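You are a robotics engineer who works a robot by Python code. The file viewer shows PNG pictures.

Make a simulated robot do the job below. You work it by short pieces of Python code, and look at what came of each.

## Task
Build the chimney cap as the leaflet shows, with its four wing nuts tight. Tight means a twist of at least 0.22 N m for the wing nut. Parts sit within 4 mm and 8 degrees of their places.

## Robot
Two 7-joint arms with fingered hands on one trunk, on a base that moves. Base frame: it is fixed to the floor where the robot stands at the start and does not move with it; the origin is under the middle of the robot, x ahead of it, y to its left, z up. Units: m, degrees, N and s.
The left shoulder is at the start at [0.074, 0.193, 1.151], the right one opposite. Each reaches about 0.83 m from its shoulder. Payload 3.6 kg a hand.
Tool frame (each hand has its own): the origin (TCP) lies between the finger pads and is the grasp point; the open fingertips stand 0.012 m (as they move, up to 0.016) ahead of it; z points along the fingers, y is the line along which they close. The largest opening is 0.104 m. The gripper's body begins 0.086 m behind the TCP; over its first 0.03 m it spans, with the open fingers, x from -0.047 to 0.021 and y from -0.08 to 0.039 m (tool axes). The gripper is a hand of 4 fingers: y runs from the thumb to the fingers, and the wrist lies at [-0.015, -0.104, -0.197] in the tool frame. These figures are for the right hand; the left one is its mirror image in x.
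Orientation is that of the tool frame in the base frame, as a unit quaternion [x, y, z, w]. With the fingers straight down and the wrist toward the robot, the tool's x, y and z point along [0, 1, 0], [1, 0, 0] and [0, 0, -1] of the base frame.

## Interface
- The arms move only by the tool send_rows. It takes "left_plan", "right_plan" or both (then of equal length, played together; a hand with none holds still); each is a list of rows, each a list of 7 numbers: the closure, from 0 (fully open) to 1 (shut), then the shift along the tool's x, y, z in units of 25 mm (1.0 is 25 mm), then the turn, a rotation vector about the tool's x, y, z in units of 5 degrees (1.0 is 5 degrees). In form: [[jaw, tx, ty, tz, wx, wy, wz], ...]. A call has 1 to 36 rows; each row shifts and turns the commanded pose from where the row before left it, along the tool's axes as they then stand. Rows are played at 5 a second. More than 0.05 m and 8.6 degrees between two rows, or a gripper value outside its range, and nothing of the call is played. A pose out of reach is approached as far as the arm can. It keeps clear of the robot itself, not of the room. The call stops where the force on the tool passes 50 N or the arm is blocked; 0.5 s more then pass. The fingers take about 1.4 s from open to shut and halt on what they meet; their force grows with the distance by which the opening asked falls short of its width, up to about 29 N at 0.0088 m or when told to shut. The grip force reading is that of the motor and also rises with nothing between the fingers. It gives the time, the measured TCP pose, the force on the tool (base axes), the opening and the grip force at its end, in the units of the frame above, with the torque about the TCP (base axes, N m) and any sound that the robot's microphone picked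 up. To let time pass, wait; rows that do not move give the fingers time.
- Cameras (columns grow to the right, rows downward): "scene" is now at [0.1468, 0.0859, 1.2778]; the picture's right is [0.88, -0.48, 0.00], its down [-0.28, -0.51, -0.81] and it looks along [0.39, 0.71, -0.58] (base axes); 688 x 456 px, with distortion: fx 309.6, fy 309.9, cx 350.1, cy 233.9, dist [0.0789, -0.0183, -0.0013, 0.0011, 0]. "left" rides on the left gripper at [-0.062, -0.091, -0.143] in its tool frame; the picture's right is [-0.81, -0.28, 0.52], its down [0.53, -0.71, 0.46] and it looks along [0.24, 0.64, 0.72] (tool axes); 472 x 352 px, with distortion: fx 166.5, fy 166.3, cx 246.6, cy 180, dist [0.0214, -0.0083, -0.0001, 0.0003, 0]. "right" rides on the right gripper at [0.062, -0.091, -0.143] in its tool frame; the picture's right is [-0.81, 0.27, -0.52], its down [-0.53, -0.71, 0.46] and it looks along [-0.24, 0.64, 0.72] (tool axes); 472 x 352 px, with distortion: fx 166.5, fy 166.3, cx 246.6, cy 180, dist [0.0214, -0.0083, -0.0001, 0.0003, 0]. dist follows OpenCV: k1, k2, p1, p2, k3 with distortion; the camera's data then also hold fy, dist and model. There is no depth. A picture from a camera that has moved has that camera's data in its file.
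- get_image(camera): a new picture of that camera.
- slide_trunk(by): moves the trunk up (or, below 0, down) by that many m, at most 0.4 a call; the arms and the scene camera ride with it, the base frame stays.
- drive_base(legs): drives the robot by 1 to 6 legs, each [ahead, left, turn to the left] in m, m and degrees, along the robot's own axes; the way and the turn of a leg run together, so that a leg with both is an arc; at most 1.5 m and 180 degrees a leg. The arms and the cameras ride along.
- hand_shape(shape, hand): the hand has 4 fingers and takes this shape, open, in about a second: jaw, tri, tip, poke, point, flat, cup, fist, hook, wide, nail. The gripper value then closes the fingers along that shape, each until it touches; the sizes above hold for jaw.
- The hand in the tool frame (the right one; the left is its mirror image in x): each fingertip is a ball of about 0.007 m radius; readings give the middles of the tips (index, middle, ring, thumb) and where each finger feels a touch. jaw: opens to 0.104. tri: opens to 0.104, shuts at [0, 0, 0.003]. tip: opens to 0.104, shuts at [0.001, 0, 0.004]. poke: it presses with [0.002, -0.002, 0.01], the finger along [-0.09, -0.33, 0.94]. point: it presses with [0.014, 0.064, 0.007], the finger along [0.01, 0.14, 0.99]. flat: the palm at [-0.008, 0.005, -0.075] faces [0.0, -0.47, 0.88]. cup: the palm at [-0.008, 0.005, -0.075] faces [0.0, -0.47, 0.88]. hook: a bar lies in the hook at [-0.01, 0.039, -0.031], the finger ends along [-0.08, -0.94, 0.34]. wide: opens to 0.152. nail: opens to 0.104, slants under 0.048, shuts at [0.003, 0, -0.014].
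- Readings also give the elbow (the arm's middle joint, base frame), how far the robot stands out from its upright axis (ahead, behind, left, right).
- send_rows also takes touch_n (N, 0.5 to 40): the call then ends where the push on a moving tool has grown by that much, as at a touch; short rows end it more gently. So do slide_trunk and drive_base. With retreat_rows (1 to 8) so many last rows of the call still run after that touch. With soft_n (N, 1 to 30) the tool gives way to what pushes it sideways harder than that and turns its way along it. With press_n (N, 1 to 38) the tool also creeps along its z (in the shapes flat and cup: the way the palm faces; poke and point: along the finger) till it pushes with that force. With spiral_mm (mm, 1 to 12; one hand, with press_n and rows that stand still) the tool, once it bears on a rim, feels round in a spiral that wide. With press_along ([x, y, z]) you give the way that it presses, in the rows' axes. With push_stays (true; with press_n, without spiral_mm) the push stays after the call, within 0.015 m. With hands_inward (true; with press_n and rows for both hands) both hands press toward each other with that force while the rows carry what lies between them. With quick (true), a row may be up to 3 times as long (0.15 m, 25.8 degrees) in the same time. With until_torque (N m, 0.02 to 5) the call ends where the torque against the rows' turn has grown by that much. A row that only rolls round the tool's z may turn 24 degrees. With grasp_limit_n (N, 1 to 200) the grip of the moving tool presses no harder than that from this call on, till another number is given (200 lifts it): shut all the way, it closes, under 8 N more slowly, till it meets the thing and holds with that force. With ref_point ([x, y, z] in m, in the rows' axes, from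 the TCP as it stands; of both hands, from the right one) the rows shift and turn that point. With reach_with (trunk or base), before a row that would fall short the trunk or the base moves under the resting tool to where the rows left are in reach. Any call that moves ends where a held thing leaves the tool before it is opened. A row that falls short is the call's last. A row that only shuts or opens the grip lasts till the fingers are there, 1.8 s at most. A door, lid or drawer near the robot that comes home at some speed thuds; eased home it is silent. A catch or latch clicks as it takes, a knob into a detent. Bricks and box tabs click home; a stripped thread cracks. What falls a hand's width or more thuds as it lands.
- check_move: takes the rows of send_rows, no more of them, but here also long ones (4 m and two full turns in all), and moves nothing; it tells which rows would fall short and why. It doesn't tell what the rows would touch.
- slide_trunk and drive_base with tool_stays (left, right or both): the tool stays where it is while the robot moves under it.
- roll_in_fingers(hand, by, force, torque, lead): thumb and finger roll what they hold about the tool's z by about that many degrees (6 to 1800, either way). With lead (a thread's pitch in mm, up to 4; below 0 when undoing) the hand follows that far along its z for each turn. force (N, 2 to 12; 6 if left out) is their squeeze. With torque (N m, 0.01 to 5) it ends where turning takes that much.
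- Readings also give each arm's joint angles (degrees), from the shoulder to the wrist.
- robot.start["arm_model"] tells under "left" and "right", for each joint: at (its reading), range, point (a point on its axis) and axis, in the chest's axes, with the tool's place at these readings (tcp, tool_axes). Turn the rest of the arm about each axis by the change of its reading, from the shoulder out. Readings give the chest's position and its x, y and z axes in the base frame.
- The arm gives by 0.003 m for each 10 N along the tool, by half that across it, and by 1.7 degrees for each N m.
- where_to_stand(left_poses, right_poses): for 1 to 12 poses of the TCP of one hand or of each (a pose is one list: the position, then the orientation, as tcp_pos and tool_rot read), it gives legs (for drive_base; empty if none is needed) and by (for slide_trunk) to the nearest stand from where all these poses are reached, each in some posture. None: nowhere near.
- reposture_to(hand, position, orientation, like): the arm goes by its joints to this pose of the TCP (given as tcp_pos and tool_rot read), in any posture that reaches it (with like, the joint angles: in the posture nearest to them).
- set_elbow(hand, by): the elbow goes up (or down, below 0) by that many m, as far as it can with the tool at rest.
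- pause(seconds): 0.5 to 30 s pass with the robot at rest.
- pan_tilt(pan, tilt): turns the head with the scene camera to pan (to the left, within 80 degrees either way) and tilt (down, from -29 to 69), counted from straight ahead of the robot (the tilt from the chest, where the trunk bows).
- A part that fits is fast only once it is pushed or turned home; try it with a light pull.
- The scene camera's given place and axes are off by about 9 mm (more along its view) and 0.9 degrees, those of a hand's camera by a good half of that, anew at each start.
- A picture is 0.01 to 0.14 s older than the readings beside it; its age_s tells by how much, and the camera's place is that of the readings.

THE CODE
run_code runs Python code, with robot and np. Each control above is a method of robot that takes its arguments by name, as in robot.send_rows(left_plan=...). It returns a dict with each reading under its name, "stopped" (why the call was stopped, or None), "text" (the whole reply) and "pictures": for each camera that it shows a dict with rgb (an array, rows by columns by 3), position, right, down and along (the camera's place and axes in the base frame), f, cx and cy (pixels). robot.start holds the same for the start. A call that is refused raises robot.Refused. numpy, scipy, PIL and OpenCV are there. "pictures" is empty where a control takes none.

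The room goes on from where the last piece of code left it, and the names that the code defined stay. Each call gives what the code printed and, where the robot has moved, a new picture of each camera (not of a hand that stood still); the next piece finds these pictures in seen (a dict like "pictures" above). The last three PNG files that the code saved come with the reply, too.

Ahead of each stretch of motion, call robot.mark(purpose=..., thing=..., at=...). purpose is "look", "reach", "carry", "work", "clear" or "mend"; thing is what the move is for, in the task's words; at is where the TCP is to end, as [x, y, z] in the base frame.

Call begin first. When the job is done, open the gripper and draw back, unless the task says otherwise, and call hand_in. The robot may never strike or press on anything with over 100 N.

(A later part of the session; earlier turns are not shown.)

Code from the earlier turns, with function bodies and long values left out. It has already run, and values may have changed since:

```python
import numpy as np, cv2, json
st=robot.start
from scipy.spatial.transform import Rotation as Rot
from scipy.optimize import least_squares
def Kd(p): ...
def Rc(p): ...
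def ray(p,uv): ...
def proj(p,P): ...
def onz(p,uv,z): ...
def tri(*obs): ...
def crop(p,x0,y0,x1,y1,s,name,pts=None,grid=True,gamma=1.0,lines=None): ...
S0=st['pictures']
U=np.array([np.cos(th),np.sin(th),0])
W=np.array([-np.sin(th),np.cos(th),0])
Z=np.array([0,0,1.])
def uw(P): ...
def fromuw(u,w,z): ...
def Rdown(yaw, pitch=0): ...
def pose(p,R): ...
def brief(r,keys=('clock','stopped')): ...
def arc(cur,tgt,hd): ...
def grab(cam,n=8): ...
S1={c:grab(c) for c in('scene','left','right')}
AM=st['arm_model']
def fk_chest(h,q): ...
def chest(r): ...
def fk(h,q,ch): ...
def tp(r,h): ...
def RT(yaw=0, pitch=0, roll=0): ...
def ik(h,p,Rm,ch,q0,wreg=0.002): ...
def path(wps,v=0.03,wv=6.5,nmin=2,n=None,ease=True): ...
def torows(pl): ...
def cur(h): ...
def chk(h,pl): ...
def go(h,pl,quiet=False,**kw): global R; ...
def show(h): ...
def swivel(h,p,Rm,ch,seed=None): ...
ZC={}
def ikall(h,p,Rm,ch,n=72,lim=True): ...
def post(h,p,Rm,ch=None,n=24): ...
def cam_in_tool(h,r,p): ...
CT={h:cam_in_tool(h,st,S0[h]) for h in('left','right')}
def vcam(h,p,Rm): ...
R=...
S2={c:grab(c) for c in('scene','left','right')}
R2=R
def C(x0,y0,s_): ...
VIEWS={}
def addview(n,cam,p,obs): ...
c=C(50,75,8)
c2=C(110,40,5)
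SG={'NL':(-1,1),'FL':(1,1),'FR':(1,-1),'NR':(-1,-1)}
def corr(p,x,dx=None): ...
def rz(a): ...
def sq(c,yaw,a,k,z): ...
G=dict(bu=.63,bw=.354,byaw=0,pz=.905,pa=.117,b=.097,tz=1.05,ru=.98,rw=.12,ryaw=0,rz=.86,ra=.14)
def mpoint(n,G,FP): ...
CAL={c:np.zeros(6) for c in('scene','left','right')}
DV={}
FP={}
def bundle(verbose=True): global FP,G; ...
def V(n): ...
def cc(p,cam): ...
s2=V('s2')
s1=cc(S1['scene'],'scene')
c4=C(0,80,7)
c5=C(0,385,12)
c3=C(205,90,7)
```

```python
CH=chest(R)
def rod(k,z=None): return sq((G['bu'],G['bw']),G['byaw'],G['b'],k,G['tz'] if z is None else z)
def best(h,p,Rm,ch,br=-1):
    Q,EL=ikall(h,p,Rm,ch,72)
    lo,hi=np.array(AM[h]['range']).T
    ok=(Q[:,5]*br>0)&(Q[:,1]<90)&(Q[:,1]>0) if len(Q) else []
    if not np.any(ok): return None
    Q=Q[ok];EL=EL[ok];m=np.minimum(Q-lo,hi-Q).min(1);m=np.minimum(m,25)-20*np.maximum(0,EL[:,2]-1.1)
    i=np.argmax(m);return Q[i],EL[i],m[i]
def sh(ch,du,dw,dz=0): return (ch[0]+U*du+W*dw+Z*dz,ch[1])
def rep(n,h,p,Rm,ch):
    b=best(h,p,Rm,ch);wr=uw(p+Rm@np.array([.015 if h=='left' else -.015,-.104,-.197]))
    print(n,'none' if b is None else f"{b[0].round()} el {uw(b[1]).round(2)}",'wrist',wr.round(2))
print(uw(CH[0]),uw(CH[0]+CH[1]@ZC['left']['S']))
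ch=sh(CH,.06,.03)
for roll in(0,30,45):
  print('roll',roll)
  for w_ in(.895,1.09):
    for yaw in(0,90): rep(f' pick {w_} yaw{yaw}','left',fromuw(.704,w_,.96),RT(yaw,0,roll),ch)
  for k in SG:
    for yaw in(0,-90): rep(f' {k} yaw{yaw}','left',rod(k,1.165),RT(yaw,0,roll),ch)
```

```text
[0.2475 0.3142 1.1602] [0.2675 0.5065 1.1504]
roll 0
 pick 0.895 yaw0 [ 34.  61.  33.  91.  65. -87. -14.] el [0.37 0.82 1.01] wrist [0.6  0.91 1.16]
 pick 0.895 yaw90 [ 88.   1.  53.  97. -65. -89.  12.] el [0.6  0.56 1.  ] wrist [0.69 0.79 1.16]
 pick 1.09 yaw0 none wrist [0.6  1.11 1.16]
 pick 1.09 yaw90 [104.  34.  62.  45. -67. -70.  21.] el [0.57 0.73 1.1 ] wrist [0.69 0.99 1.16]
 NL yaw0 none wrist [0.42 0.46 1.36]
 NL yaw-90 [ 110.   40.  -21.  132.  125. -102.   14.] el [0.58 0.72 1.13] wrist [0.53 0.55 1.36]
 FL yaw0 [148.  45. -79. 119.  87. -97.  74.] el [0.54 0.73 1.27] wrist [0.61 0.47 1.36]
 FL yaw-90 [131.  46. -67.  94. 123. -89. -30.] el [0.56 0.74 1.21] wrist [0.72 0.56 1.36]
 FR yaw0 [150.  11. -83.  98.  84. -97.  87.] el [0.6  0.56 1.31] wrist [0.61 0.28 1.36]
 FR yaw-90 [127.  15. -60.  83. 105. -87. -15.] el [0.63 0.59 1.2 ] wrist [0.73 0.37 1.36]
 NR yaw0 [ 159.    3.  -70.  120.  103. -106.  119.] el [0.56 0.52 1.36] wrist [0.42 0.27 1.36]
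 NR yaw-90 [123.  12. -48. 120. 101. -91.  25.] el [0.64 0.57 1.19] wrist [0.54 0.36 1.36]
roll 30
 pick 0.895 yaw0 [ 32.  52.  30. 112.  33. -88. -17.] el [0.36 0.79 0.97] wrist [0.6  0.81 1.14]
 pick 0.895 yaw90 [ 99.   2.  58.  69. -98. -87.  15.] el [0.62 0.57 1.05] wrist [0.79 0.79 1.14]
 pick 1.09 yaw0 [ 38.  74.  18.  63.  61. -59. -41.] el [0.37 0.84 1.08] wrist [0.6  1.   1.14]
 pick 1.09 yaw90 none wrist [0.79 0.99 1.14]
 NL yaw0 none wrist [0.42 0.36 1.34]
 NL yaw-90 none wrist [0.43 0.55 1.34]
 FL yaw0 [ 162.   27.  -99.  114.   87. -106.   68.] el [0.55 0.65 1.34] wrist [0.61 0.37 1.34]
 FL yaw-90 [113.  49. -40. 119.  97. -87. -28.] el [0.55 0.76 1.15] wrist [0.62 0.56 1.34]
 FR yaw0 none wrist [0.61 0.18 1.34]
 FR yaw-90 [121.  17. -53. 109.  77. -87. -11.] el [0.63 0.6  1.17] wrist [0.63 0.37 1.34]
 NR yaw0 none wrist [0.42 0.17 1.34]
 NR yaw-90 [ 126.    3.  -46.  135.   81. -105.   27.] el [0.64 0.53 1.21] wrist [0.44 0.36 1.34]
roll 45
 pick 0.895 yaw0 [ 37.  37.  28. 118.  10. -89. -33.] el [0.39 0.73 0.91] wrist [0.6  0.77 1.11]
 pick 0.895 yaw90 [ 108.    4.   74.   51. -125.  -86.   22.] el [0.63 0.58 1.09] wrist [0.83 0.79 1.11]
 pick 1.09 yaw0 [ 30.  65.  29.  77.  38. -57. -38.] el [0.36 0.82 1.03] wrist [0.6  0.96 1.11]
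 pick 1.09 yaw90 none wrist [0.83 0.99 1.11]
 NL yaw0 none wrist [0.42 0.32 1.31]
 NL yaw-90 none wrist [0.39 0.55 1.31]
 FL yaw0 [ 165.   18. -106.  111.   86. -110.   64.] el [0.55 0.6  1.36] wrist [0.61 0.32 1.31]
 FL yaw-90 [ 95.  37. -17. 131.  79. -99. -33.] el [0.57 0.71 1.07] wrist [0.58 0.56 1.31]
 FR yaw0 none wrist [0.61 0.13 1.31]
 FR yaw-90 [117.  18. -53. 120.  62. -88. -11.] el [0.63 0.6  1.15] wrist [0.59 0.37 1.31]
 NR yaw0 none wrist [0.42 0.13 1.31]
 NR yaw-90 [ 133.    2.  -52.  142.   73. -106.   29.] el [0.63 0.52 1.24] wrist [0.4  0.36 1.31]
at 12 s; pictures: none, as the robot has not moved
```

```python
def chk(h,pl):
    rows=torows(pl)
    r=robot.check_move(**{h+'_plan':rows}); print('   CHECK:',r['text'].split('\n')[0][:330]); return r
def chkw(h,wps,start=None):
    pl=path([start or cur(h)]+[(w[0],w[1],0) for w in wps],v=.06,wv=14,ease=False)
    if len(pl)>37: pl=path([start or cur(h)]+[(w[0],w[1],0) for w in wps],n=36,ease=False)
    print('   n',len(pl)-1,end='');return chk(h,pl)
BY=G['byaw']
for roll in(35,):
  for w_ in(.895,1.09):
    rep(f' pick {w_}','left',fromuw(.704,w_,.96),RT(0,0,roll),CH);chkw('left',[(fromuw(.69,w_-.04,1.04),RT(0,0,roll)),(fromuw(.704,w_,.96),RT(0,0,roll))])
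  for k in SG:
    for yaw in(-90,-180):
        rep(f' {k} yaw{yaw}','left',rod(k,1.165),RT(yaw,0,roll),CH);rep(f'    low','left',rod(k,1.015),RT(yaw,0,roll),CH)
        chkw('left',[(fromuw(.66,.75,1.12),RT(-30,0,roll)),(rod(k,1.17)+W*.1,RT(yaw*.8,0,roll)),(rod(k,1.165),RT(yaw,0,roll)),(rod(k,1.015),RT(yaw,0,roll))])
```

```text
pick 0.895 [ 50.  46.  19.  98.  22. -84. -28.] el [0.37 0.74 0.96] wrist [0.6  0.79 1.13]
   n 7   CHECK: every row is in reach
 pick 1.09 [103.  40.  67.  38. -26. -60. -90.] el [0.49 0.72 1.1 ] wrist [0.6  0.99 1.13]
   n 9   CHECK: every row is in reach
 NL yaw-90 [ 101.   35.   -3.  144.  105. -114.   -5.] el [0.52 0.68 1.1 ] wrist [0.42 0.55 1.33]
    low none wrist [0.42 0.55 1.18]
   n 12   CHECK: left hand would fall short: row 10, 11, 12 (row 10: joint 4 at its end (1 is at the shoulder); short by 0.018 m and 4.0 degrees; the last pose is in reach with the trunk moved by 0.15 m; with reach_with the robot looks for a place from which the rows are in reach)
 NL yaw-180 [ 123.   53.  -59.  107.  155. -106. -111.] el [0.48 0.74 1.18] wrist [0.62 0.55 1.33]
    low [ 116.   62.  -79.  118.  141.  -92. -131.] el [0.44 0.77 1.15] wrist [0.62 0.55 1.18]
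   n 17   CHECK: every row is in reach
 FL yaw-90 [106.  46. -33. 110.  90. -89. -42.] el [0.5  0.72 1.12] wrist [0.61 0.56 1.33]
    low [ 69.  35. -13. 121.  70. -92. -53.] el [0.46 0.68 0.97] wrist [0.61 0.56 1.18]
   n 11   CHECK: every row is in reach
 FL yaw-180 none wrist [0.81 0.55 1.33]
    low [ 132.   33. -109.   60.  150. -107. -162.] el [0.54 0.65 1.2 ] wrist [0.81 0.55 1.18]
   n 17   CHECK: left hand would fall short: row 14, 15, 16 (row 14: joint 2, 6 at its end (1 is at the shoulder); short by 0.014 m and 5.0 degrees; another posture of the arm reaches the last pose; with reach_with the robot looks for a place from which the rows are in reach)
 FR yaw-90 [112.  16. -44. 103.  69. -90. -26.] el [0.57 0.57 1.13] wrist [0.62 0.37 1.33]
    low [ 82.  13. -38. 114.  48. -90. -36.] el [0.53 0.55 0.98] wrist [0.62 0.37 1.18]
   n 14   CHECK: left hand would fall short: row 11, 12, 13, 14 (row 11: joint 2 at its end (1 is at the shoulder); short by 0.01 m and 2.0 degrees; another posture of the arm reaches the last pose; with reach_with the robot looks for a place from which the rows are in reach)
 FR yaw-180 none wrist [0.82 0.36 1.33]
    low [ 126.    9.  -99.   47.  148. -100. -149.] el [0.58 0.52 1.18] wrist [0.82 0.36 1.18]
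   n 17   CHECK: left hand would fall short: row 13, 14, 15, 16, 17 (row 13: joint 2 at its end (1 is at the shoulder); short by 0.047 m and 13.0 degrees; another posture of the arm reaches the last pose; with reach_with the robot looks for a place from which the rows are in reach)
 NR yaw-90 [ 120.   13.  -44.  135.   77. -103.   12.] el [0.58 0.55 1.18] wrist [0.43 0.36 1.33]
    low none wrist [0.43 0.36 1.18]
   n 15   CHECK: left hand would fall short: row 9, 10, 11, 12, 13, 14, 15 (row 9: joint 4 at its end (1 is at the shoulder); short by 0.065 m and 5.0 degrees; the last pose is in reach with the trunk moved by 0.1 m; with reach_with the robot looks for a place from which the rows are in reach)
 NR yaw-180 [121.  21. -57.  99. 139. -93. -97.] el [0.57 0.59 1.18] wrist [0.63 0.36 1.33]
    low [ 102.   25.  -63.  109.  124.  -87. -105.] el [0.55 0.61 1.08] wrist [0.63 0.36 1.18]
   n 17   CHECK: left hand would fall short: row 14, 15, 16, 17 (row 14: joint 2 at its end (1 is at the shoulder); short by 0.009 m and 3.0 degrees; another posture of the arm reaches the last pose; with reach_with the robot looks for a place from which the rows are in reach)
at 12 s; pictures: scene
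```

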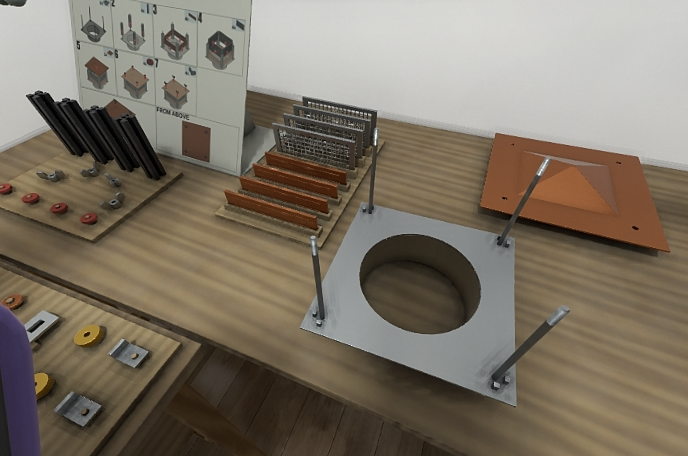

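```python
import re
Sh=CH[0]+CH[1]@ZC['left']['S']
def probe(el,d,az=20):
    dirv=(U*np.cos(np.radians(az))+W*np.sin(np.radians(az)))*np.cos(np.radians(el))+Z*np.sin(np.radians(el))
    wr=Sh+dirv*d; Rm=RT(az,el)
    p=wr-Rm@np.array([.015,-.1044,-.1973])
    pl=path([cur('left'),(p,Rm,0)],n=3,ease=False)
    t=robot.check_move(left_plan=torows(pl))['text'].split('\n')[0]
    m=re.search(r'trunk moved by (-?[\d.]+)',t)
    return (m.group(1) if m else ('ok' if 'every row' in t else 'post' if 'another posture' in t else 'base' if 'base' in t else '?')),t
for el in(50,25,0,-20,-40):
    print(el,[(d,probe(el,d)[0]) for d in np.round(np.arange(.58,.74,.015),3).tolist()])
print(probe(0,.7)[1])
```

```text
50 [(0.58, 'ok'), (0.595, 'post'), (0.61, '0.1'), (0.625, '0.05'), (0.64, '0.1'), (0.655, '0.1'), (0.67, '0.15'), (0.685, '0.15'), (0.7, '0.15'), (0.715, '0.15'), (0.73, '0.15')]
25 [(0.58, 'ok'), (0.595, 'ok'), (0.61, '0.05'), (0.625, 'base'), (0.64, 'base'), (0.655, 'base'), (0.67, 'base'), (0.685, 'base'), (0.7, 'base'), (0.715, 'base'), (0.73, 'base')]
0 [(0.58, 'ok'), (0.595, 'ok'), (0.61, '-0.1'), (0.625, 'base'), (0.64, 'base'), (0.655, '-0.15'), (0.67, 'base'), (0.685, 'base'), (0.7, 'base'), (0.715, 'base'), (0.73, 'base')]
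-20 [(0.58, 'ok'), (0.595, 'post'), (0.61, '-0.15'), (0.625, '-0.05'), (0.64, '-0.1'), (0.655, '-0.15'), (0.67, '-0.2'), (0.685, '-0.25'), (0.7, '-0.3'), (0.715, '-0.35'), (0.73, '-0.3')]
-40 [(0.58, 'post'), (0.595, 'post'), (0.61, '-0.1'), (0.625, '-0.1'), (0.64, '-0.15'), (0.655, '-0.15'), (0.67, '-0.2'), (0.685, '-0.2'), (0.7, '-0.25'), (0.715, '-0.25'), (0.73, '-0.25')]
left hand would fall short: row 3 (row 3: joint 2 at its end (1 is at the shoulder); short by 0.115 m and 4.0 degrees; no clear posture reaches the last pose from here; it does with the base 0.2 m ahead and 0.0 to the left; with reach_with the robot looks for a place from which the rows are in reach)
at 12 s; pictures: scene
```

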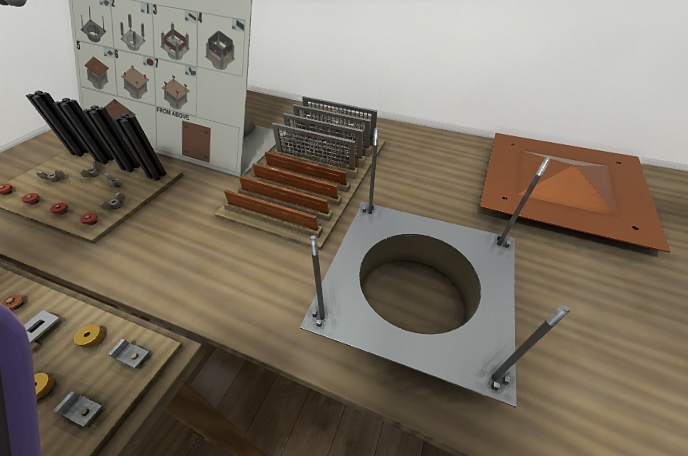

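```python
for (du,dw,dz) in[(.06,.03,.15),(.04,.03,.10)]:
  ch=sh(CH,du,dw,dz);print('=====',du,dw,dz)
  for roll in(0,30):
    print('roll',roll)
    for w_ in(1.09,):
      for yaw in(0,90): rep(f' pick {w_} yaw{yaw}','left',fromuw(.704,w_,.96),RT(yaw,0,roll),ch)
    for k in SG:
      for z in(1.165,1.015): rep(f' {k} {z}','left',rod(k,z),RT(-90,0,roll),ch)
  rep('mesh4','left',fromuw(.984,.62,.925),RT(0),ch)
  rep('wash4','left',fromuw(.563,1.09,.868),RT(60),ch)
```

```text
===== 0.06 0.03 0.15
roll 0
 pick 1.09 yaw0 none wrist [0.6  1.11 1.16]
 pick 1.09 yaw90 [ 77.  44.  30.  31. -24. -64.  45.] el [0.51 0.76 1.18] wrist [0.69 0.99 1.16]
 NL 1.165 none wrist [0.53 0.55 1.36]
 NL 1.015 none wrist [0.53 0.55 1.21]
 FL 1.165 [ 97.  47. -48. 107. 103. -87. -32.] el [0.55 0.75 1.23] wrist [0.72 0.56 1.36]
 FL 1.015 [ 66.  37. -31. 106.  81. -89. -44.] el [0.5  0.71 1.11] wrist [0.72 0.56 1.21]
 FR 1.165 [100.  15. -53.  97.  84. -87. -16.] el [0.62 0.59 1.22] wrist [0.73 0.37 1.36]
 FR 1.015 [ 72.   8. -41.  95.  60. -90. -33.] el [0.56 0.56 1.09] wrist [0.73 0.37 1.21]
 NR 1.165 [  86.    6.  -48.  135.   72. -105.   17.] el [0.6  0.54 1.14] wrist [0.54 0.36 1.36]
 NR 1.015 [  49.    7.  -47.  133.   42. -103.  -15.] el [0.45 0.55 1.01] wrist [0.54 0.36 1.21]
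roll 30
 pick 1.09 yaw0 [ 59.  40.  51.  52.  21. -59. -75.] el [0.46 0.75 1.11] wrist [0.6  1.   1.14]
 pick 1.09 yaw90 none wrist [0.79 0.99 1.14]
 NL 1.165 none wrist [0.43 0.55 1.34]
 NL 1.015 none wrist [0.43 0.55 1.19]
 FL 1.165 [  68.   31.  -13.  132.   70. -100.  -41.] el [0.52 0.69 1.11] wrist [0.62 0.56 1.34]
 FL 1.015 [ 39.  12.  -2. 128.  48. -98. -72.] el [0.41 0.6  1.  ] wrist [0.62 0.56 1.19]
 FR 1.165 [ 90.  15. -50. 120.  53. -89. -19.] el [0.6  0.59 1.16] wrist [0.63 0.37 1.34]
 FR 1.015 [ 51.   2. -35. 117.  26. -87. -51.] el [0.47 0.53 1.02] wrist [0.63 0.37 1.19]
 NR 1.165 none wrist [0.44 0.36 1.34]
 NR 1.015 none wrist [0.44 0.36 1.19]
mesh4 [ 84.   8.   9.  36.   6. -55. -13.] el [0.6  0.58 1.14] wrist [0.88 0.64 1.12]
wash4 [ 67.  31.  92.  58. -17. -57. -37.] el [0.48 0.72 1.1 ] wrist [0.5  1.01 1.06]
===== 0.04 0.03 0.1
roll 0
 pick 1.09 yaw0 none wrist [0.6  1.11 1.16]
 pick 1.09 yaw90 [ 86.  46.  23.  28. -23. -68.  45.] el [0.5  0.77 1.16] wrist [0.69 0.99 1.16]
 NL 1.165 [  82.   32.  -11.  142.  109. -112.    7.] el [0.54 0.69 1.11] wrist [0.53 0.55 1.36]
 NL 1.015 none wrist [0.53 0.55 1.21]
 FL 1.165 [107.  44. -51. 100. 107. -90. -32.] el [0.55 0.73 1.22] wrist [0.72 0.56 1.36]
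 FL 1.015 [ 77.  40. -38. 103.  88. -89. -41.] el [0.51 0.72 1.1 ] wrist [0.72 0.56 1.21]
 FR 1.165 [107.  13. -51.  89.  88. -90. -18.] el [0.61 0.58 1.2 ] wrist [0.73 0.37 1.36]
 FR 1.015 [ 84.  12. -48.  92.  70. -87. -28.] el [0.57 0.58 1.09] wrist [0.73 0.37 1.21]
 NR 1.165 [102.  11. -49. 128.  84. -95.  19.] el [0.61 0.57 1.17] wrist [0.54 0.36 1.36]
 NR 1.015 [  66.   10.  -50.  132.   56. -101.   -2.] el [0.51 0.57 1.01] wrist [0.54 0.36 1.21]
roll 30
 pick 1.09 yaw0 [ 77.  36.  63.  53.   0. -66. -84.] el [0.49 0.74 1.1 ] wrist [0.6  1.   1.14]
 pick 1.09 yaw90 none wrist [0.79 0.99 1.14]
 NL 1.165 none wrist [0.43 0.55 1.34]
 NL 1.015 none wrist [0.43 0.55 1.19]
 FL 1.165 [ 83.  39. -22. 125.  79. -94. -36.] el [0.53 0.72 1.12] wrist [0.62 0.56 1.34]
 FL 1.015 [ 50.  21.  -8. 127.  55. -97. -60.] el [0.44 0.64 0.99] wrist [0.62 0.56 1.19]
 FR 1.165 [101.  16. -51. 114.  61. -87. -17.] el [0.6  0.6  1.17] wrist [0.63 0.37 1.34]
 FR 1.015 [ 65.   7. -39. 116.  35. -88. -41.] el [0.51 0.55 1.01] wrist [0.63 0.37 1.19]
 NR 1.165 none wrist [0.44 0.36 1.34]
 NR 1.015 none wrist [0.44 0.36 1.19]
mesh4 [ 92.   9.   7.  30.   5. -57. -12.] el [0.59 0.58 1.13] wrist [0.88 0.64 1.12]
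wash4 [ 82.  31.  98.  64. -31. -59. -45.] el [0.51 0.72 1.09] wrist [0.5  1.01 1.06]
at 12 s; pictures: none, as the robot has not moved
```

```python
ROLL=35
PG=fromuw(.704,.895,.957);RG=RT(0,0,ROLL)
PRE=PG-RG[:,2]*.075
robot.mark(purpose='reach',thing='post 1',at=PG.tolist())
R=robot.hand_shape(shape='tri',hand='left');print(R['left_fingertips'],R['left_width'])
Q,EL=ikall('left',PRE,RG,CH,72)
for q,e in zip(Q,EL):
    if q[5]<0 and q[1]<90 and .98<e[2]<1.12: print(q.round(0),uw(e).round(2))
qt=Q[np.argmin(np.abs(Q-[45,60,15,105,40,-75,-30]).sum(1))];print(qt)
q0=np.array(R['left_joint angles'])
for t in np.linspace(0,1,6):
    p_,R_,pts=fk('left',q0+(qt-q0)*t,CH);print(round(t,1),uw(p_).round(2),uw(pts[5]).round(2),uw(pts[3]).round(2))
```

```text
[[-0.0088, 0.0581, 0.0023], [0.0087, 0.0586, 0.0041], [0.0249, -0.007, -0.0512], [-0.0002, -0.0589, 0.0027]] 0.1022
[ 58.  47.  14. 104.  21. -97. -24.] [0.4  0.74 0.98]
[ 57.  51.  12. 104.  24. -95. -20.] [0.39 0.75 0.99]
[ 56.  55.   9. 104.  27. -93. -17.] [0.38 0.76 1.01]
[ 55.  58.   7. 104.  30. -91. -13.] [0.37 0.77 1.02]
[ 54.  62.   5. 104.  33. -89. -10.] [0.36 0.78 1.03]
[ 54.  66.   2. 104.  36. -87.  -6.] [0.35 0.79 1.05]
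[ 54.  70.  -2. 104.  39. -84.  -3.] [0.34 0.8  1.06]
[ 54.  74.  -5. 104.  41. -82.   0.] [0.34 0.8  1.08]
[ 57.  77. -11. 104.  44. -79.   3.] [0.33 0.81 1.1 ]
[ 62.  81. -19. 104.  46. -76.   6.] [0.33 0.81 1.12]
[ 111.  -11.   74.  104.  -46.  -75. -103.] [0.58 0.47 1.11]
[ 107.   -9.   70.  104.  -44.  -78. -100.] [0.57 0.48 1.09]
[104.  -8.  67. 104. -42. -81. -97.] [0.57 0.49 1.08]
[100.  -6.  63. 104. -39. -84. -94.] [0.57 0.49 1.06]
[ 97.  -5.  59. 104. -37. -86. -90.] [0.56 0.5  1.04]
[ 94.  -3.  56. 104. -34. -89. -87.] [0.56 0.51 1.03]
[ 91.  -0.  53. 104. -31. -91. -84.] [0.55 0.52 1.02]
[ 88.   2.  49. 104. -28. -93. -80.] [0.54 0.54 1.  ]
[ 85.   5.  46. 104. -25. -95. -76.] [0.53 0.55 0.99]
[ 82.   7.  43. 104. -22. -96. -73.] [0.53 0.56 0.98]
[ 54.9911  58.49     7.0828 104.4407  30.4191 -91.227  -13.0602]
0.0 [0.5  0.71 1.19] [0.39 0.73 1.38] [0.26 0.82 1.14]
0.2 [0.53 0.76 1.16] [0.42 0.76 1.35] [0.27 0.82 1.11]
0.4 [0.57 0.81 1.12] [0.45 0.79 1.31] [0.28 0.81 1.08]
0.6 [0.61 0.84 1.08] [0.5  0.8  1.26] [0.3  0.8  1.05]
0.8 [0.65 0.86 1.04] [0.55 0.78 1.22] [0.33 0.79 1.03]
1.0 [0.7  0.85 1.02] [0.6  0.75 1.19] [0.37 0.77 1.02]
at 13 s; pictures: scene
```

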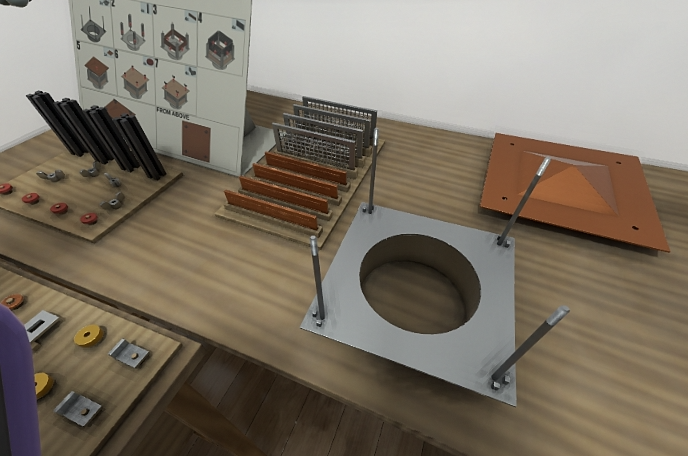

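```python
LT=tri((V('r2'),(229,69.5)),(s1,(220.5,281.3)));print('leaflet top',uw(LT[0]),LT[1])
assert uw(LT[0])[0]>.87
R=robot.reposture_to(hand='left',position=PRE.tolist(),orientation=Rot.from_matrix(RG).as_quat().tolist(),like=[54,64,3,104,34,-88,-8]);show('left')
S3={c:grab(c) for c in('scene','left','right')};R3=R
crop(S3['left'],200,0,472,352,4,'a.png',gamma=.7)
```

```text
leaflet top [0.9137 0.7466 1.1162] [array([ 0.1, -0.2]), array([-0.1,  0.5])]
t=16.0 stop=None left uw=[0.7031 0.8529 1.0181] F=[-0.1, -0.7, 0.1] T=[0.01, 0.0, 0.02] w=0.1022 ff=0.1 q=[53.7, 64.5, 3.0, 104.2, 35.0, -87.2, -7.8]
at 16 s; pictures: scene, left, a.png
```

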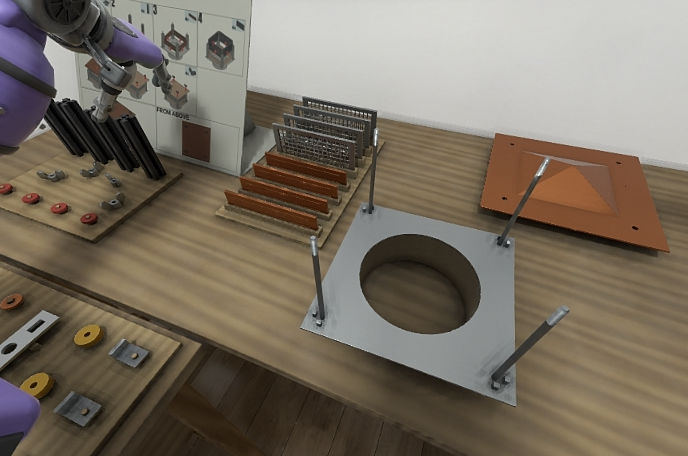

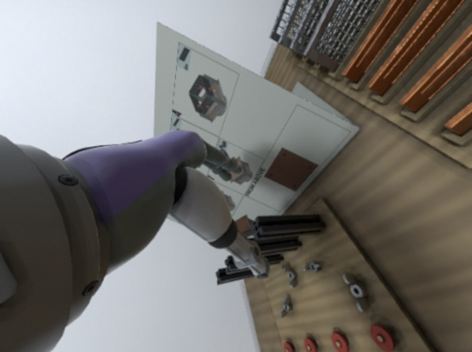

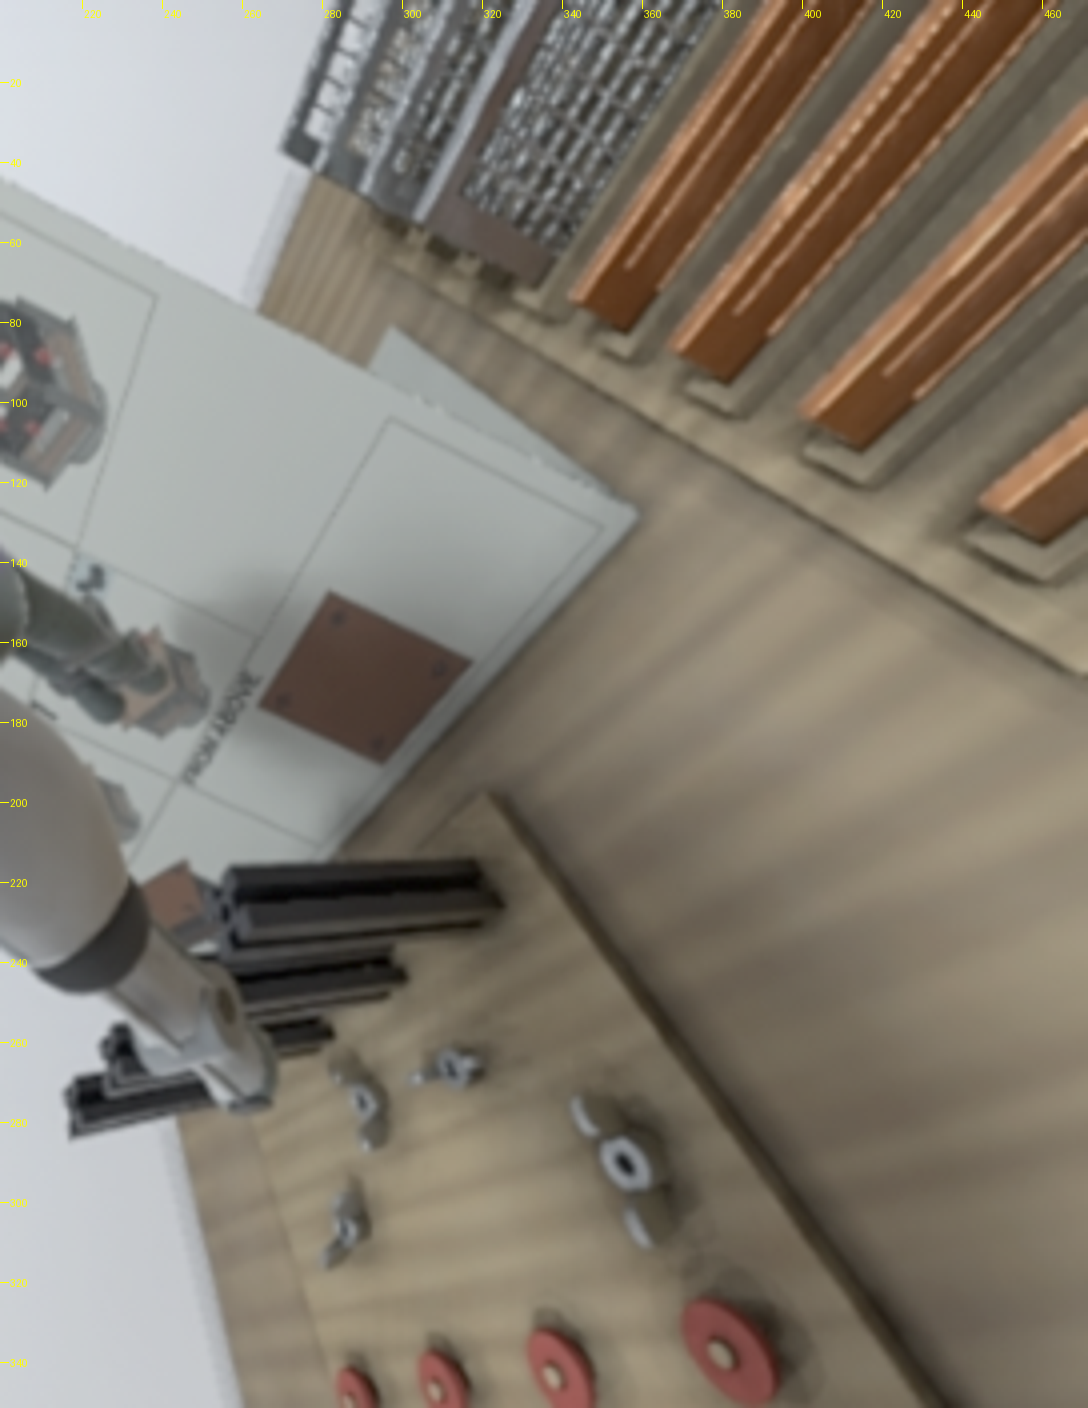

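```python
c=C(200,0,4)
addview('l3','left',S3['left'],{'leafR':c(642,514),'trayFR':c(484,791),'pg1':c(720,1354),'pg2':c(552,1377),'pg3':c(435,1391),'nut1':c(625,1164),'nut2':c(450,1068),'nut3':c(362,1102),'nut4':c(346,1227),
 'q1':c(329,590),'q2':c(474,662),'q3':c(384,766),'q4':c(258,707),'s1L':c(978,500),'m1L':c(418,217),'m4L':c(278,147),'s2L':c(800,408),'s3L':c(670,346),'s4L':c(569,298),'post1':c(218,905),'fr1':c(157,296),'fr2':c(388,418),'fr3':c(604,528)})
c=C(15,160,11);c3=C(205,90,7);c4=C(0,80,7);c6=C(100,100,14)
VIEWS['s2'][2].update({'pg1':c(797,622),'pg2':c(465,508),'pg3':c(150,400),'nut1':c(1083,461),'nut2':c(1081,225),'nut3':c(840,118),'nut4':c(402,166),'q1':c3(40,267),'q2':c3(33,508),'q3':c4(1276,523),'q4':c4(1275,285),'s2L':c3(241,604),'s3L':c3(335,515),'s4L':c3(420,436),'post1':c6(335,243),'fr2':c3(241,265),'fr3':c3(222,577)})
c=C(0,260,6);c2=C(180,340,8)
addview('s1','scene',S1['scene'],{'q1':c(879,836),'q2':c(786,1114),'q3':c(591,1069),'q4':c(693,801),'fr1':c(1270,215),'fr2':c(1084,821),'m1L':c2(321,372),'m1R':c2(1037,497),'m4L':c2(626,72),'s4L':c2(202,665),'s3L':c2(45,832),'tFL':c2(1183,551),'post1':c5(480,268)})
VIEWS['s1'][2]['fr1']=c(1189,494)
c=C(0,0,4)
VIEWS['r1'][2].update({'q1':c(266,239),'q2':c(238,345),'q3':c(119,272),'q4':c(142,160),'fr1':c(436,142),'fr2':c(386,292),'s2L':c(359,459),'s3L':c(418,425),'s4L':c(470,398),'trayFR':c(112,344)})
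bundle()
PA,PGV,PD,PL=.012,.0035,.006,.120
def postsec(a=None,g=None,d=None):
    a=a or PA;g=g or PGV;d=d or PD
    q=np.array([[a,-a],[a,-g],[a-d,-g],[a-d,g],[a,g]]);return np.vstack([q@rz(90*i).T for i in range(4)])
def postlines(p,top,Rm,L=None):
    L=L or PL;sec=postsec();T=top+np.c_[sec,np.zeros(len(sec))]@Rm.T;B=T-Rm[:,2]*L
    t,b=proj(p,T),proj(p,B)
    return [np.vstack([t,t[:1]]),np.vstack([b,b[:1]])]+[np.array([t[i],b[i]]) for i in range(0,20,5)]
BF=np.array([U,W,Z]).T
top=FP['post1']
crop(S3['left'],240,200,335,245,14,'a.png',gamma=.5,lines=postlines(V('l3'),top,BF))
crop(S2['scene'],100,100,175,190,12,'b.png',gamma=.5,lines=postlines(V('s2'),top,BF))
crop(S3['left'],240,200,335,245,14,'c.png',gamma=.5)
```

```text
s0 rms 0.33 {'bNL': [0.2, 1.0], 'bFR': [-0.9, 0.5]}
r0 rms 0.34 {}
l0 rms 0.4 {'leafR': [1.3, -0.0]}
r1 rms 0.28 {'leafR': [-1.0, 0.1]}
l1 rms 0.33 {'pNL': [-0.8, -0.2]}
s2 rms 0.22 {}
r2 rms 0.34 {'tNL': [-0.8, 0.4], 'rNR': [0.0, -1.0]}
l3 rms 0.27 {}
s1 rms 0.22 {}
{'bu': (np.float64(0.6184), np.float64(0.001)), 'bw': (np.float64(0.3543), np.float64(0.0008)), 'byaw': (np.float64(2.2947), np.float64(0.0826)), 'pz': (np.float64(0.9151), np.float64(0.0014)), 'pa': (np.float64(0.1146), np.float64(0.0002)), 'b': (np.float64(0.095), np.float64(0.0002)), 'tz': (np.float64(1.0547), np.float64(0.0014)), 'ru': (np.float64(0.963), np.float64(0.0012)), 'rw': (np.float64(0.1579), np.float64(0.001)), 'ryaw': (np.float64(-0.6337), np.float64(0.0949)), 'rz': (np.float64(0.8806), np.float64(0.0016)), 'ra': (np.float64(0.1317), np.float64(0.0003))}
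scene [-8.4461  4.6982  5.7415] [ 0.4012 -0.114  -0.727 ]
left [ 4.7431  1.2735 -3.8147] [-0.4704  0.0023 -0.2315]
right [ 2.4286 -2.0449  0.404 ] [ 0.0798 -0.0349  0.3427]
s0 [ 0.1  0.4 -0. ] [ 0.05 -0.    0.02]
r0 [-0.1 -0.2 -0.3] [-0.04 -0.09  0.08]
l0 [-0.1 -0.2  0.2] [-0.13  0.05 -0.03]
r1 [ 0.4 -0.   0.2] [-0.01  0.02 -0.  ]
l1 [-0.3  0.  -0.2] [-0.    0.03 -0.01]
s2 [-0.3 -0.1 -0.2] [ 0.01 -0.   -0.07]
r2 [-0.2  0.1  0.1] [ 0.06  0.07 -0.04]
l3 [ 0.6  0.2 -0.1] [ 0.09 -0.08  0.01]
s1 [ 0.1 -0.2  0.3] [-0.05  0.    0.03]
rackFR [1.0084 0.5177 0.8608]
m4R [0.9857 0.5368 0.9378]
m4L [0.9802 0.7094 0.9401]
s1L [0.6833 0.7106 0.8986]
s1R [0.6837 0.5349 0.9003]
trayFR [0.733  0.8632 0.8579]
leafR [0.7696 0.7524 0.854 ]
rackNL [0.6578 0.7269 0.8586]
rackNR [0.6598 0.5192 0.8567]
m1L [0.852  0.71   0.9391]
q1 [0.8093 0.8283 0.9238]
q2 [0.7752 0.8286 0.864 ]
q3 [0.774  0.8953 0.8658]
q4 [0.8096 0.8971 0.9236]
fr1 [0.8612 0.7612 1.0138]
fr2 [0.8151 0.7616 0.9365]
s2L [0.7253 0.7099 0.8994]
s3L [0.7676 0.7101 0.8996]
s4L [0.8114 0.7104 0.8991]
wa4 [0.5623 1.0918 0.8695]
wa3 [0.5631 1.0277 0.8694]
wa2 [0.5629 0.9617 0.87  ]
m1R [0.8518 0.5342 0.9407]
trayNR [0.533  0.8573 0.861 ]
wa1 [0.563  0.8961 0.8703]
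pg1 [0.5627 0.8951 0.8736]
pg2 [0.5625 0.9601 0.8736]
pg3 [0.5625 1.0258 0.8729]
nut1 [0.6065 0.8912 0.8713]
nut2 [0.6524 0.9432 0.8694]
nut3 [0.6594 1.0054 0.8685]
nut4 [0.6195 1.0505 0.8712]
post1 [0.7116 0.9094 0.9722]
fr3 [0.772  0.7617 0.8607]
at 16 s; pictures: a.png, b.png, c.png
```

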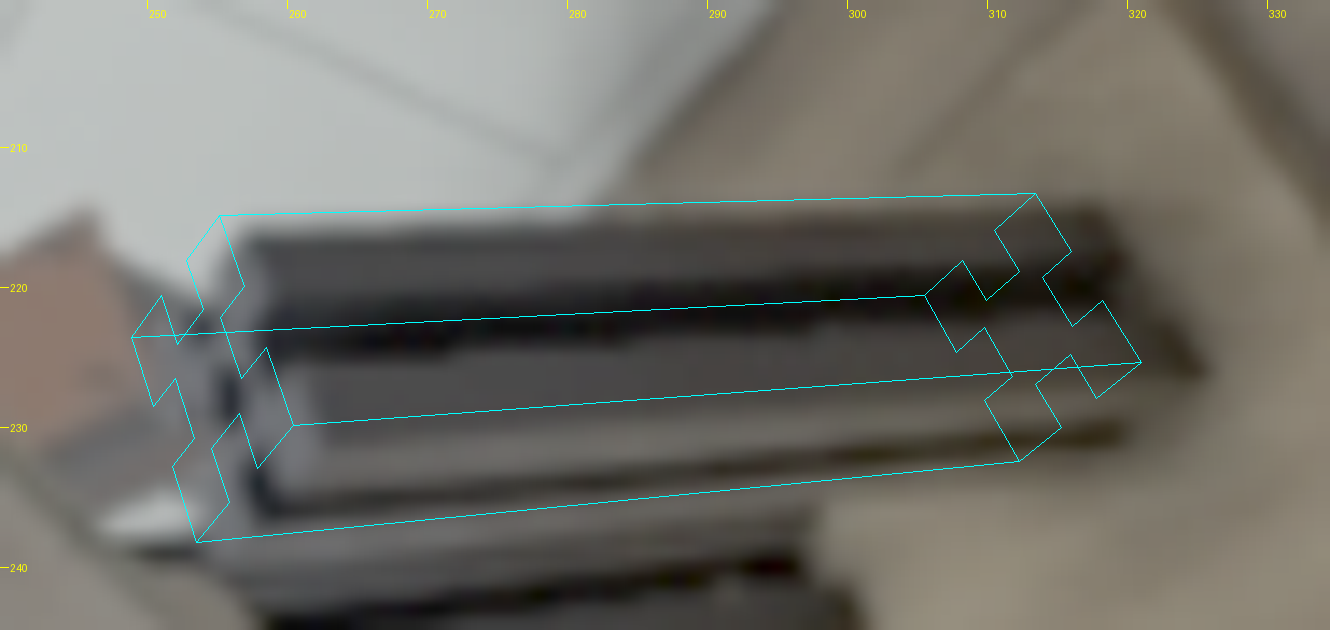

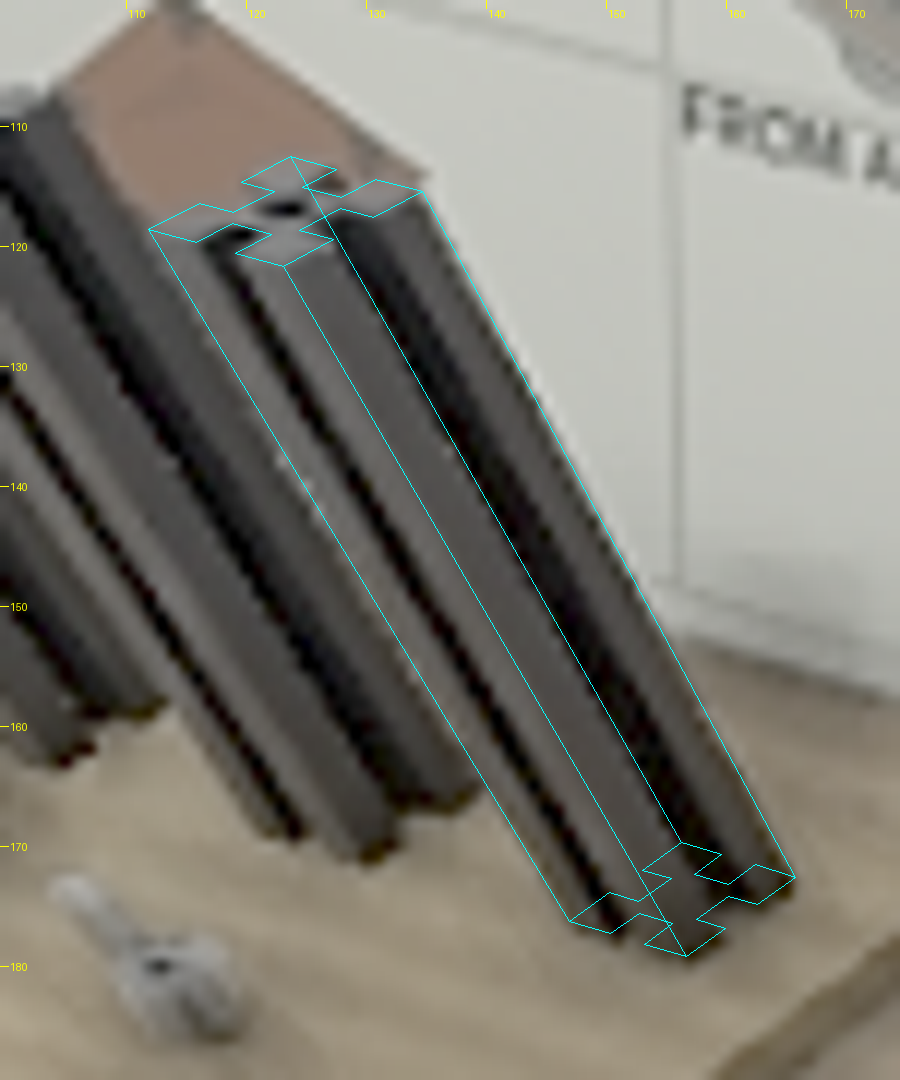

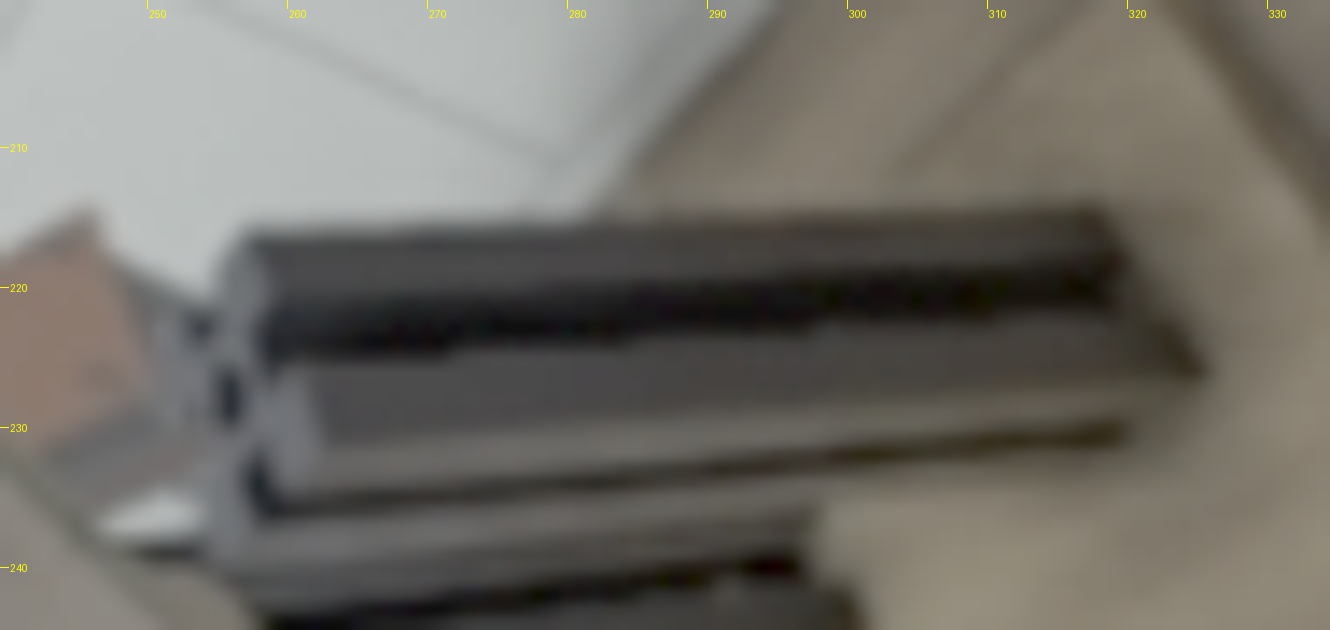

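```python
ca=C(240,200,14);cb=C(100,100,14)
VIEWS['l3'][2]['post1']=ca(230,397);bundle(False);print(uw(FP['post1']))
ob=[('l3',(0,0,0),ca(230,397)),('l3',(1,-1,0),ca(247,232)),('l3',(-1,-1,0),ca(322,432)),('l3',(1,-1,1),ca(1103,207)),('l3',(-1,-1,1),ca(1210,375)),
 ('s2',(0,0,0),cb(335,243)),('s2',(1,-1,0),cb(490,228)),('s2',(-1,-1,0),cb(335,308)),('s2',(-1,1,0),cb(175,272)),('s2',(1,1,0),cb(340,186)),('s2',(1,-1,1),cb(928,1038)),('s2',(-1,-1,1),cb(808,1125)),('s2',(-1,1,1),cb(672,1083)),
 ('s1',(0,0,0),c5(480,268)),('s1',(1,-1,0),c5(668,226)),('s1',(-1,-1,0),c5(436,370)),('s1',(-1,1,0),c5(288,318)),('r2',(0,0,0),(166.3,79.5))]
def f(x):
    r=[]
    for v,(i,j,k),uv in ob:
        xy=x[:2]+rz(x[5])@(np.array([i,j])*x[4]);r.append((proj(V(v),fromuw(xy[0],xy[1],x[2]+x[3]*(1-k)))-uv)/(.35 if v!='r2' else 1))
    r.append([(x[2]-.8595)/.001]);return np.concatenate(r)
s_=least_squares(f,[.704,.895,.859,.12,.012,0],x_scale='jac');print(s_.x,np.round(s_.fun*.35,1),np.sqrt(np.diag(np.linalg.inv(s_.jac.T@s_.jac))))
PL,PA=s_.x[3],s_.x[4];top=fromuw(s_.x[0],s_.x[1],s_.x[2]+PL)
crop(S3['left'],240,200,335,245,14,'a.png',gamma=.5,lines=postlines(V('l3'),top,BF))
print(CAL)
```

```text
[0.7019 0.8939 0.9809]
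[ 0.7029  0.8958  0.8604  0.1189  0.0114 -0.1752] [ 0.2 -0.2 -0.2 -0.4  0.1  0.8 -0.3 -0.5  0.  -0.2 -0.   0.4 -0.1 -0.  -0.4  0.3  0.2 -0.1 -0.   0.1  0.2 -0.1 -0.1  0.2  0.1  0.3  0.   0.4 -0.3
 -0.2 -0.1 -1.1  0.2  0.5  0.5 -0.2  0.3] [0.0004 0.0007 0.0007 0.0004 0.0001 0.6359]
{'scene': array([-0.0083,  0.0045,  0.0053,  0.0076, -0.0025, -0.0134]), 'left': array([ 0.0044,  0.0009, -0.0041, -0.0083,  0.0003, -0.0033]), 'right': array([ 0.0026, -0.0023,  0.0001,  0.0015, -0.0006,  0.0058])}
at 16 s; pictures: a.png
```

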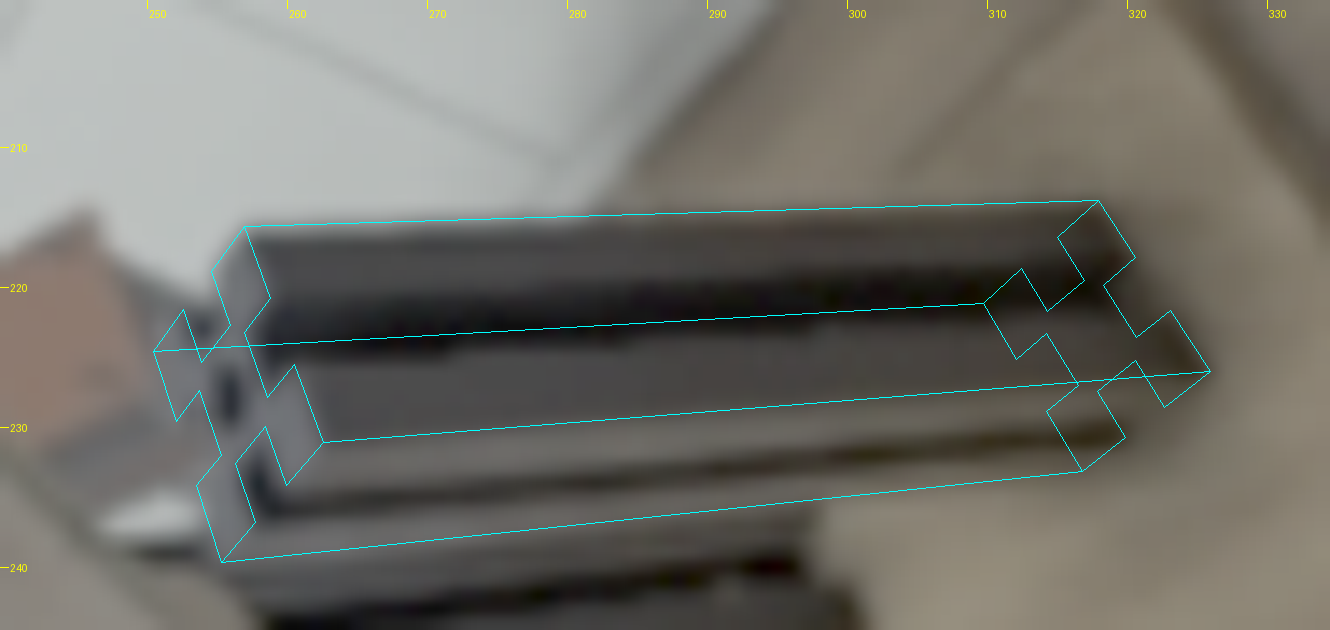

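```python
POSTS=[fromuw(.7029,.8958+.0653*i,.9793) for i in range(4)]
def gpose(i,roll=ROLL,h=.021):
    Rm=RT(0,0,roll);return POSTS[i]-Z*h-Rm[:,2]*.003,Rm
PG,RG=gpose(0)
robot.mark(purpose='reach',thing='post 1',at=PG.tolist())
pl=path([cur('left'),(PG,RG,.6)],n=6)
go('left',pl)
print('err',(uw(tp(R,'left')[0]-PG)*1000).round(1),Rot.from_matrix(RG.T@tp(R,'left')[1]).as_rotvec(degrees=True),R['left_fingertips'])
S4={c:grab(c,4) for c in('scene','left')}
crop(S4['left'],200,150,360,280,8,'a.png',gamma=.6,lines=postlines(cc(S4['left'],'left'),POSTS[0],BF))
crop(S4['scene'],80,70,190,190,9,'b.png',gamma=.6)
```

```text
t=17.7 stop=None left uw=[0.704  0.8943 0.9602] F=[0.4, -0.4, -0.3] T=[-0.04, 0.01, 0.0] w=0.0435 ff=4.5 q=[42.7, 63.1, 8.5, 97.5, 33.5, -75.6, -11.2]
    left joints allow a turn about the tool's z of: [110.0, -180.0]
err [ 1.1  0.2 -0.6] [0.1374 0.3096 0.3271] [[-0.0083, 0.0301, 0.004], [0.0087, 0.0277, 0.0043], [0.0247, -0.0067, -0.0549], [0.0004, -0.0286, 0.0042]]
at 18 s; pictures: scene, left, a.png, b.png
```

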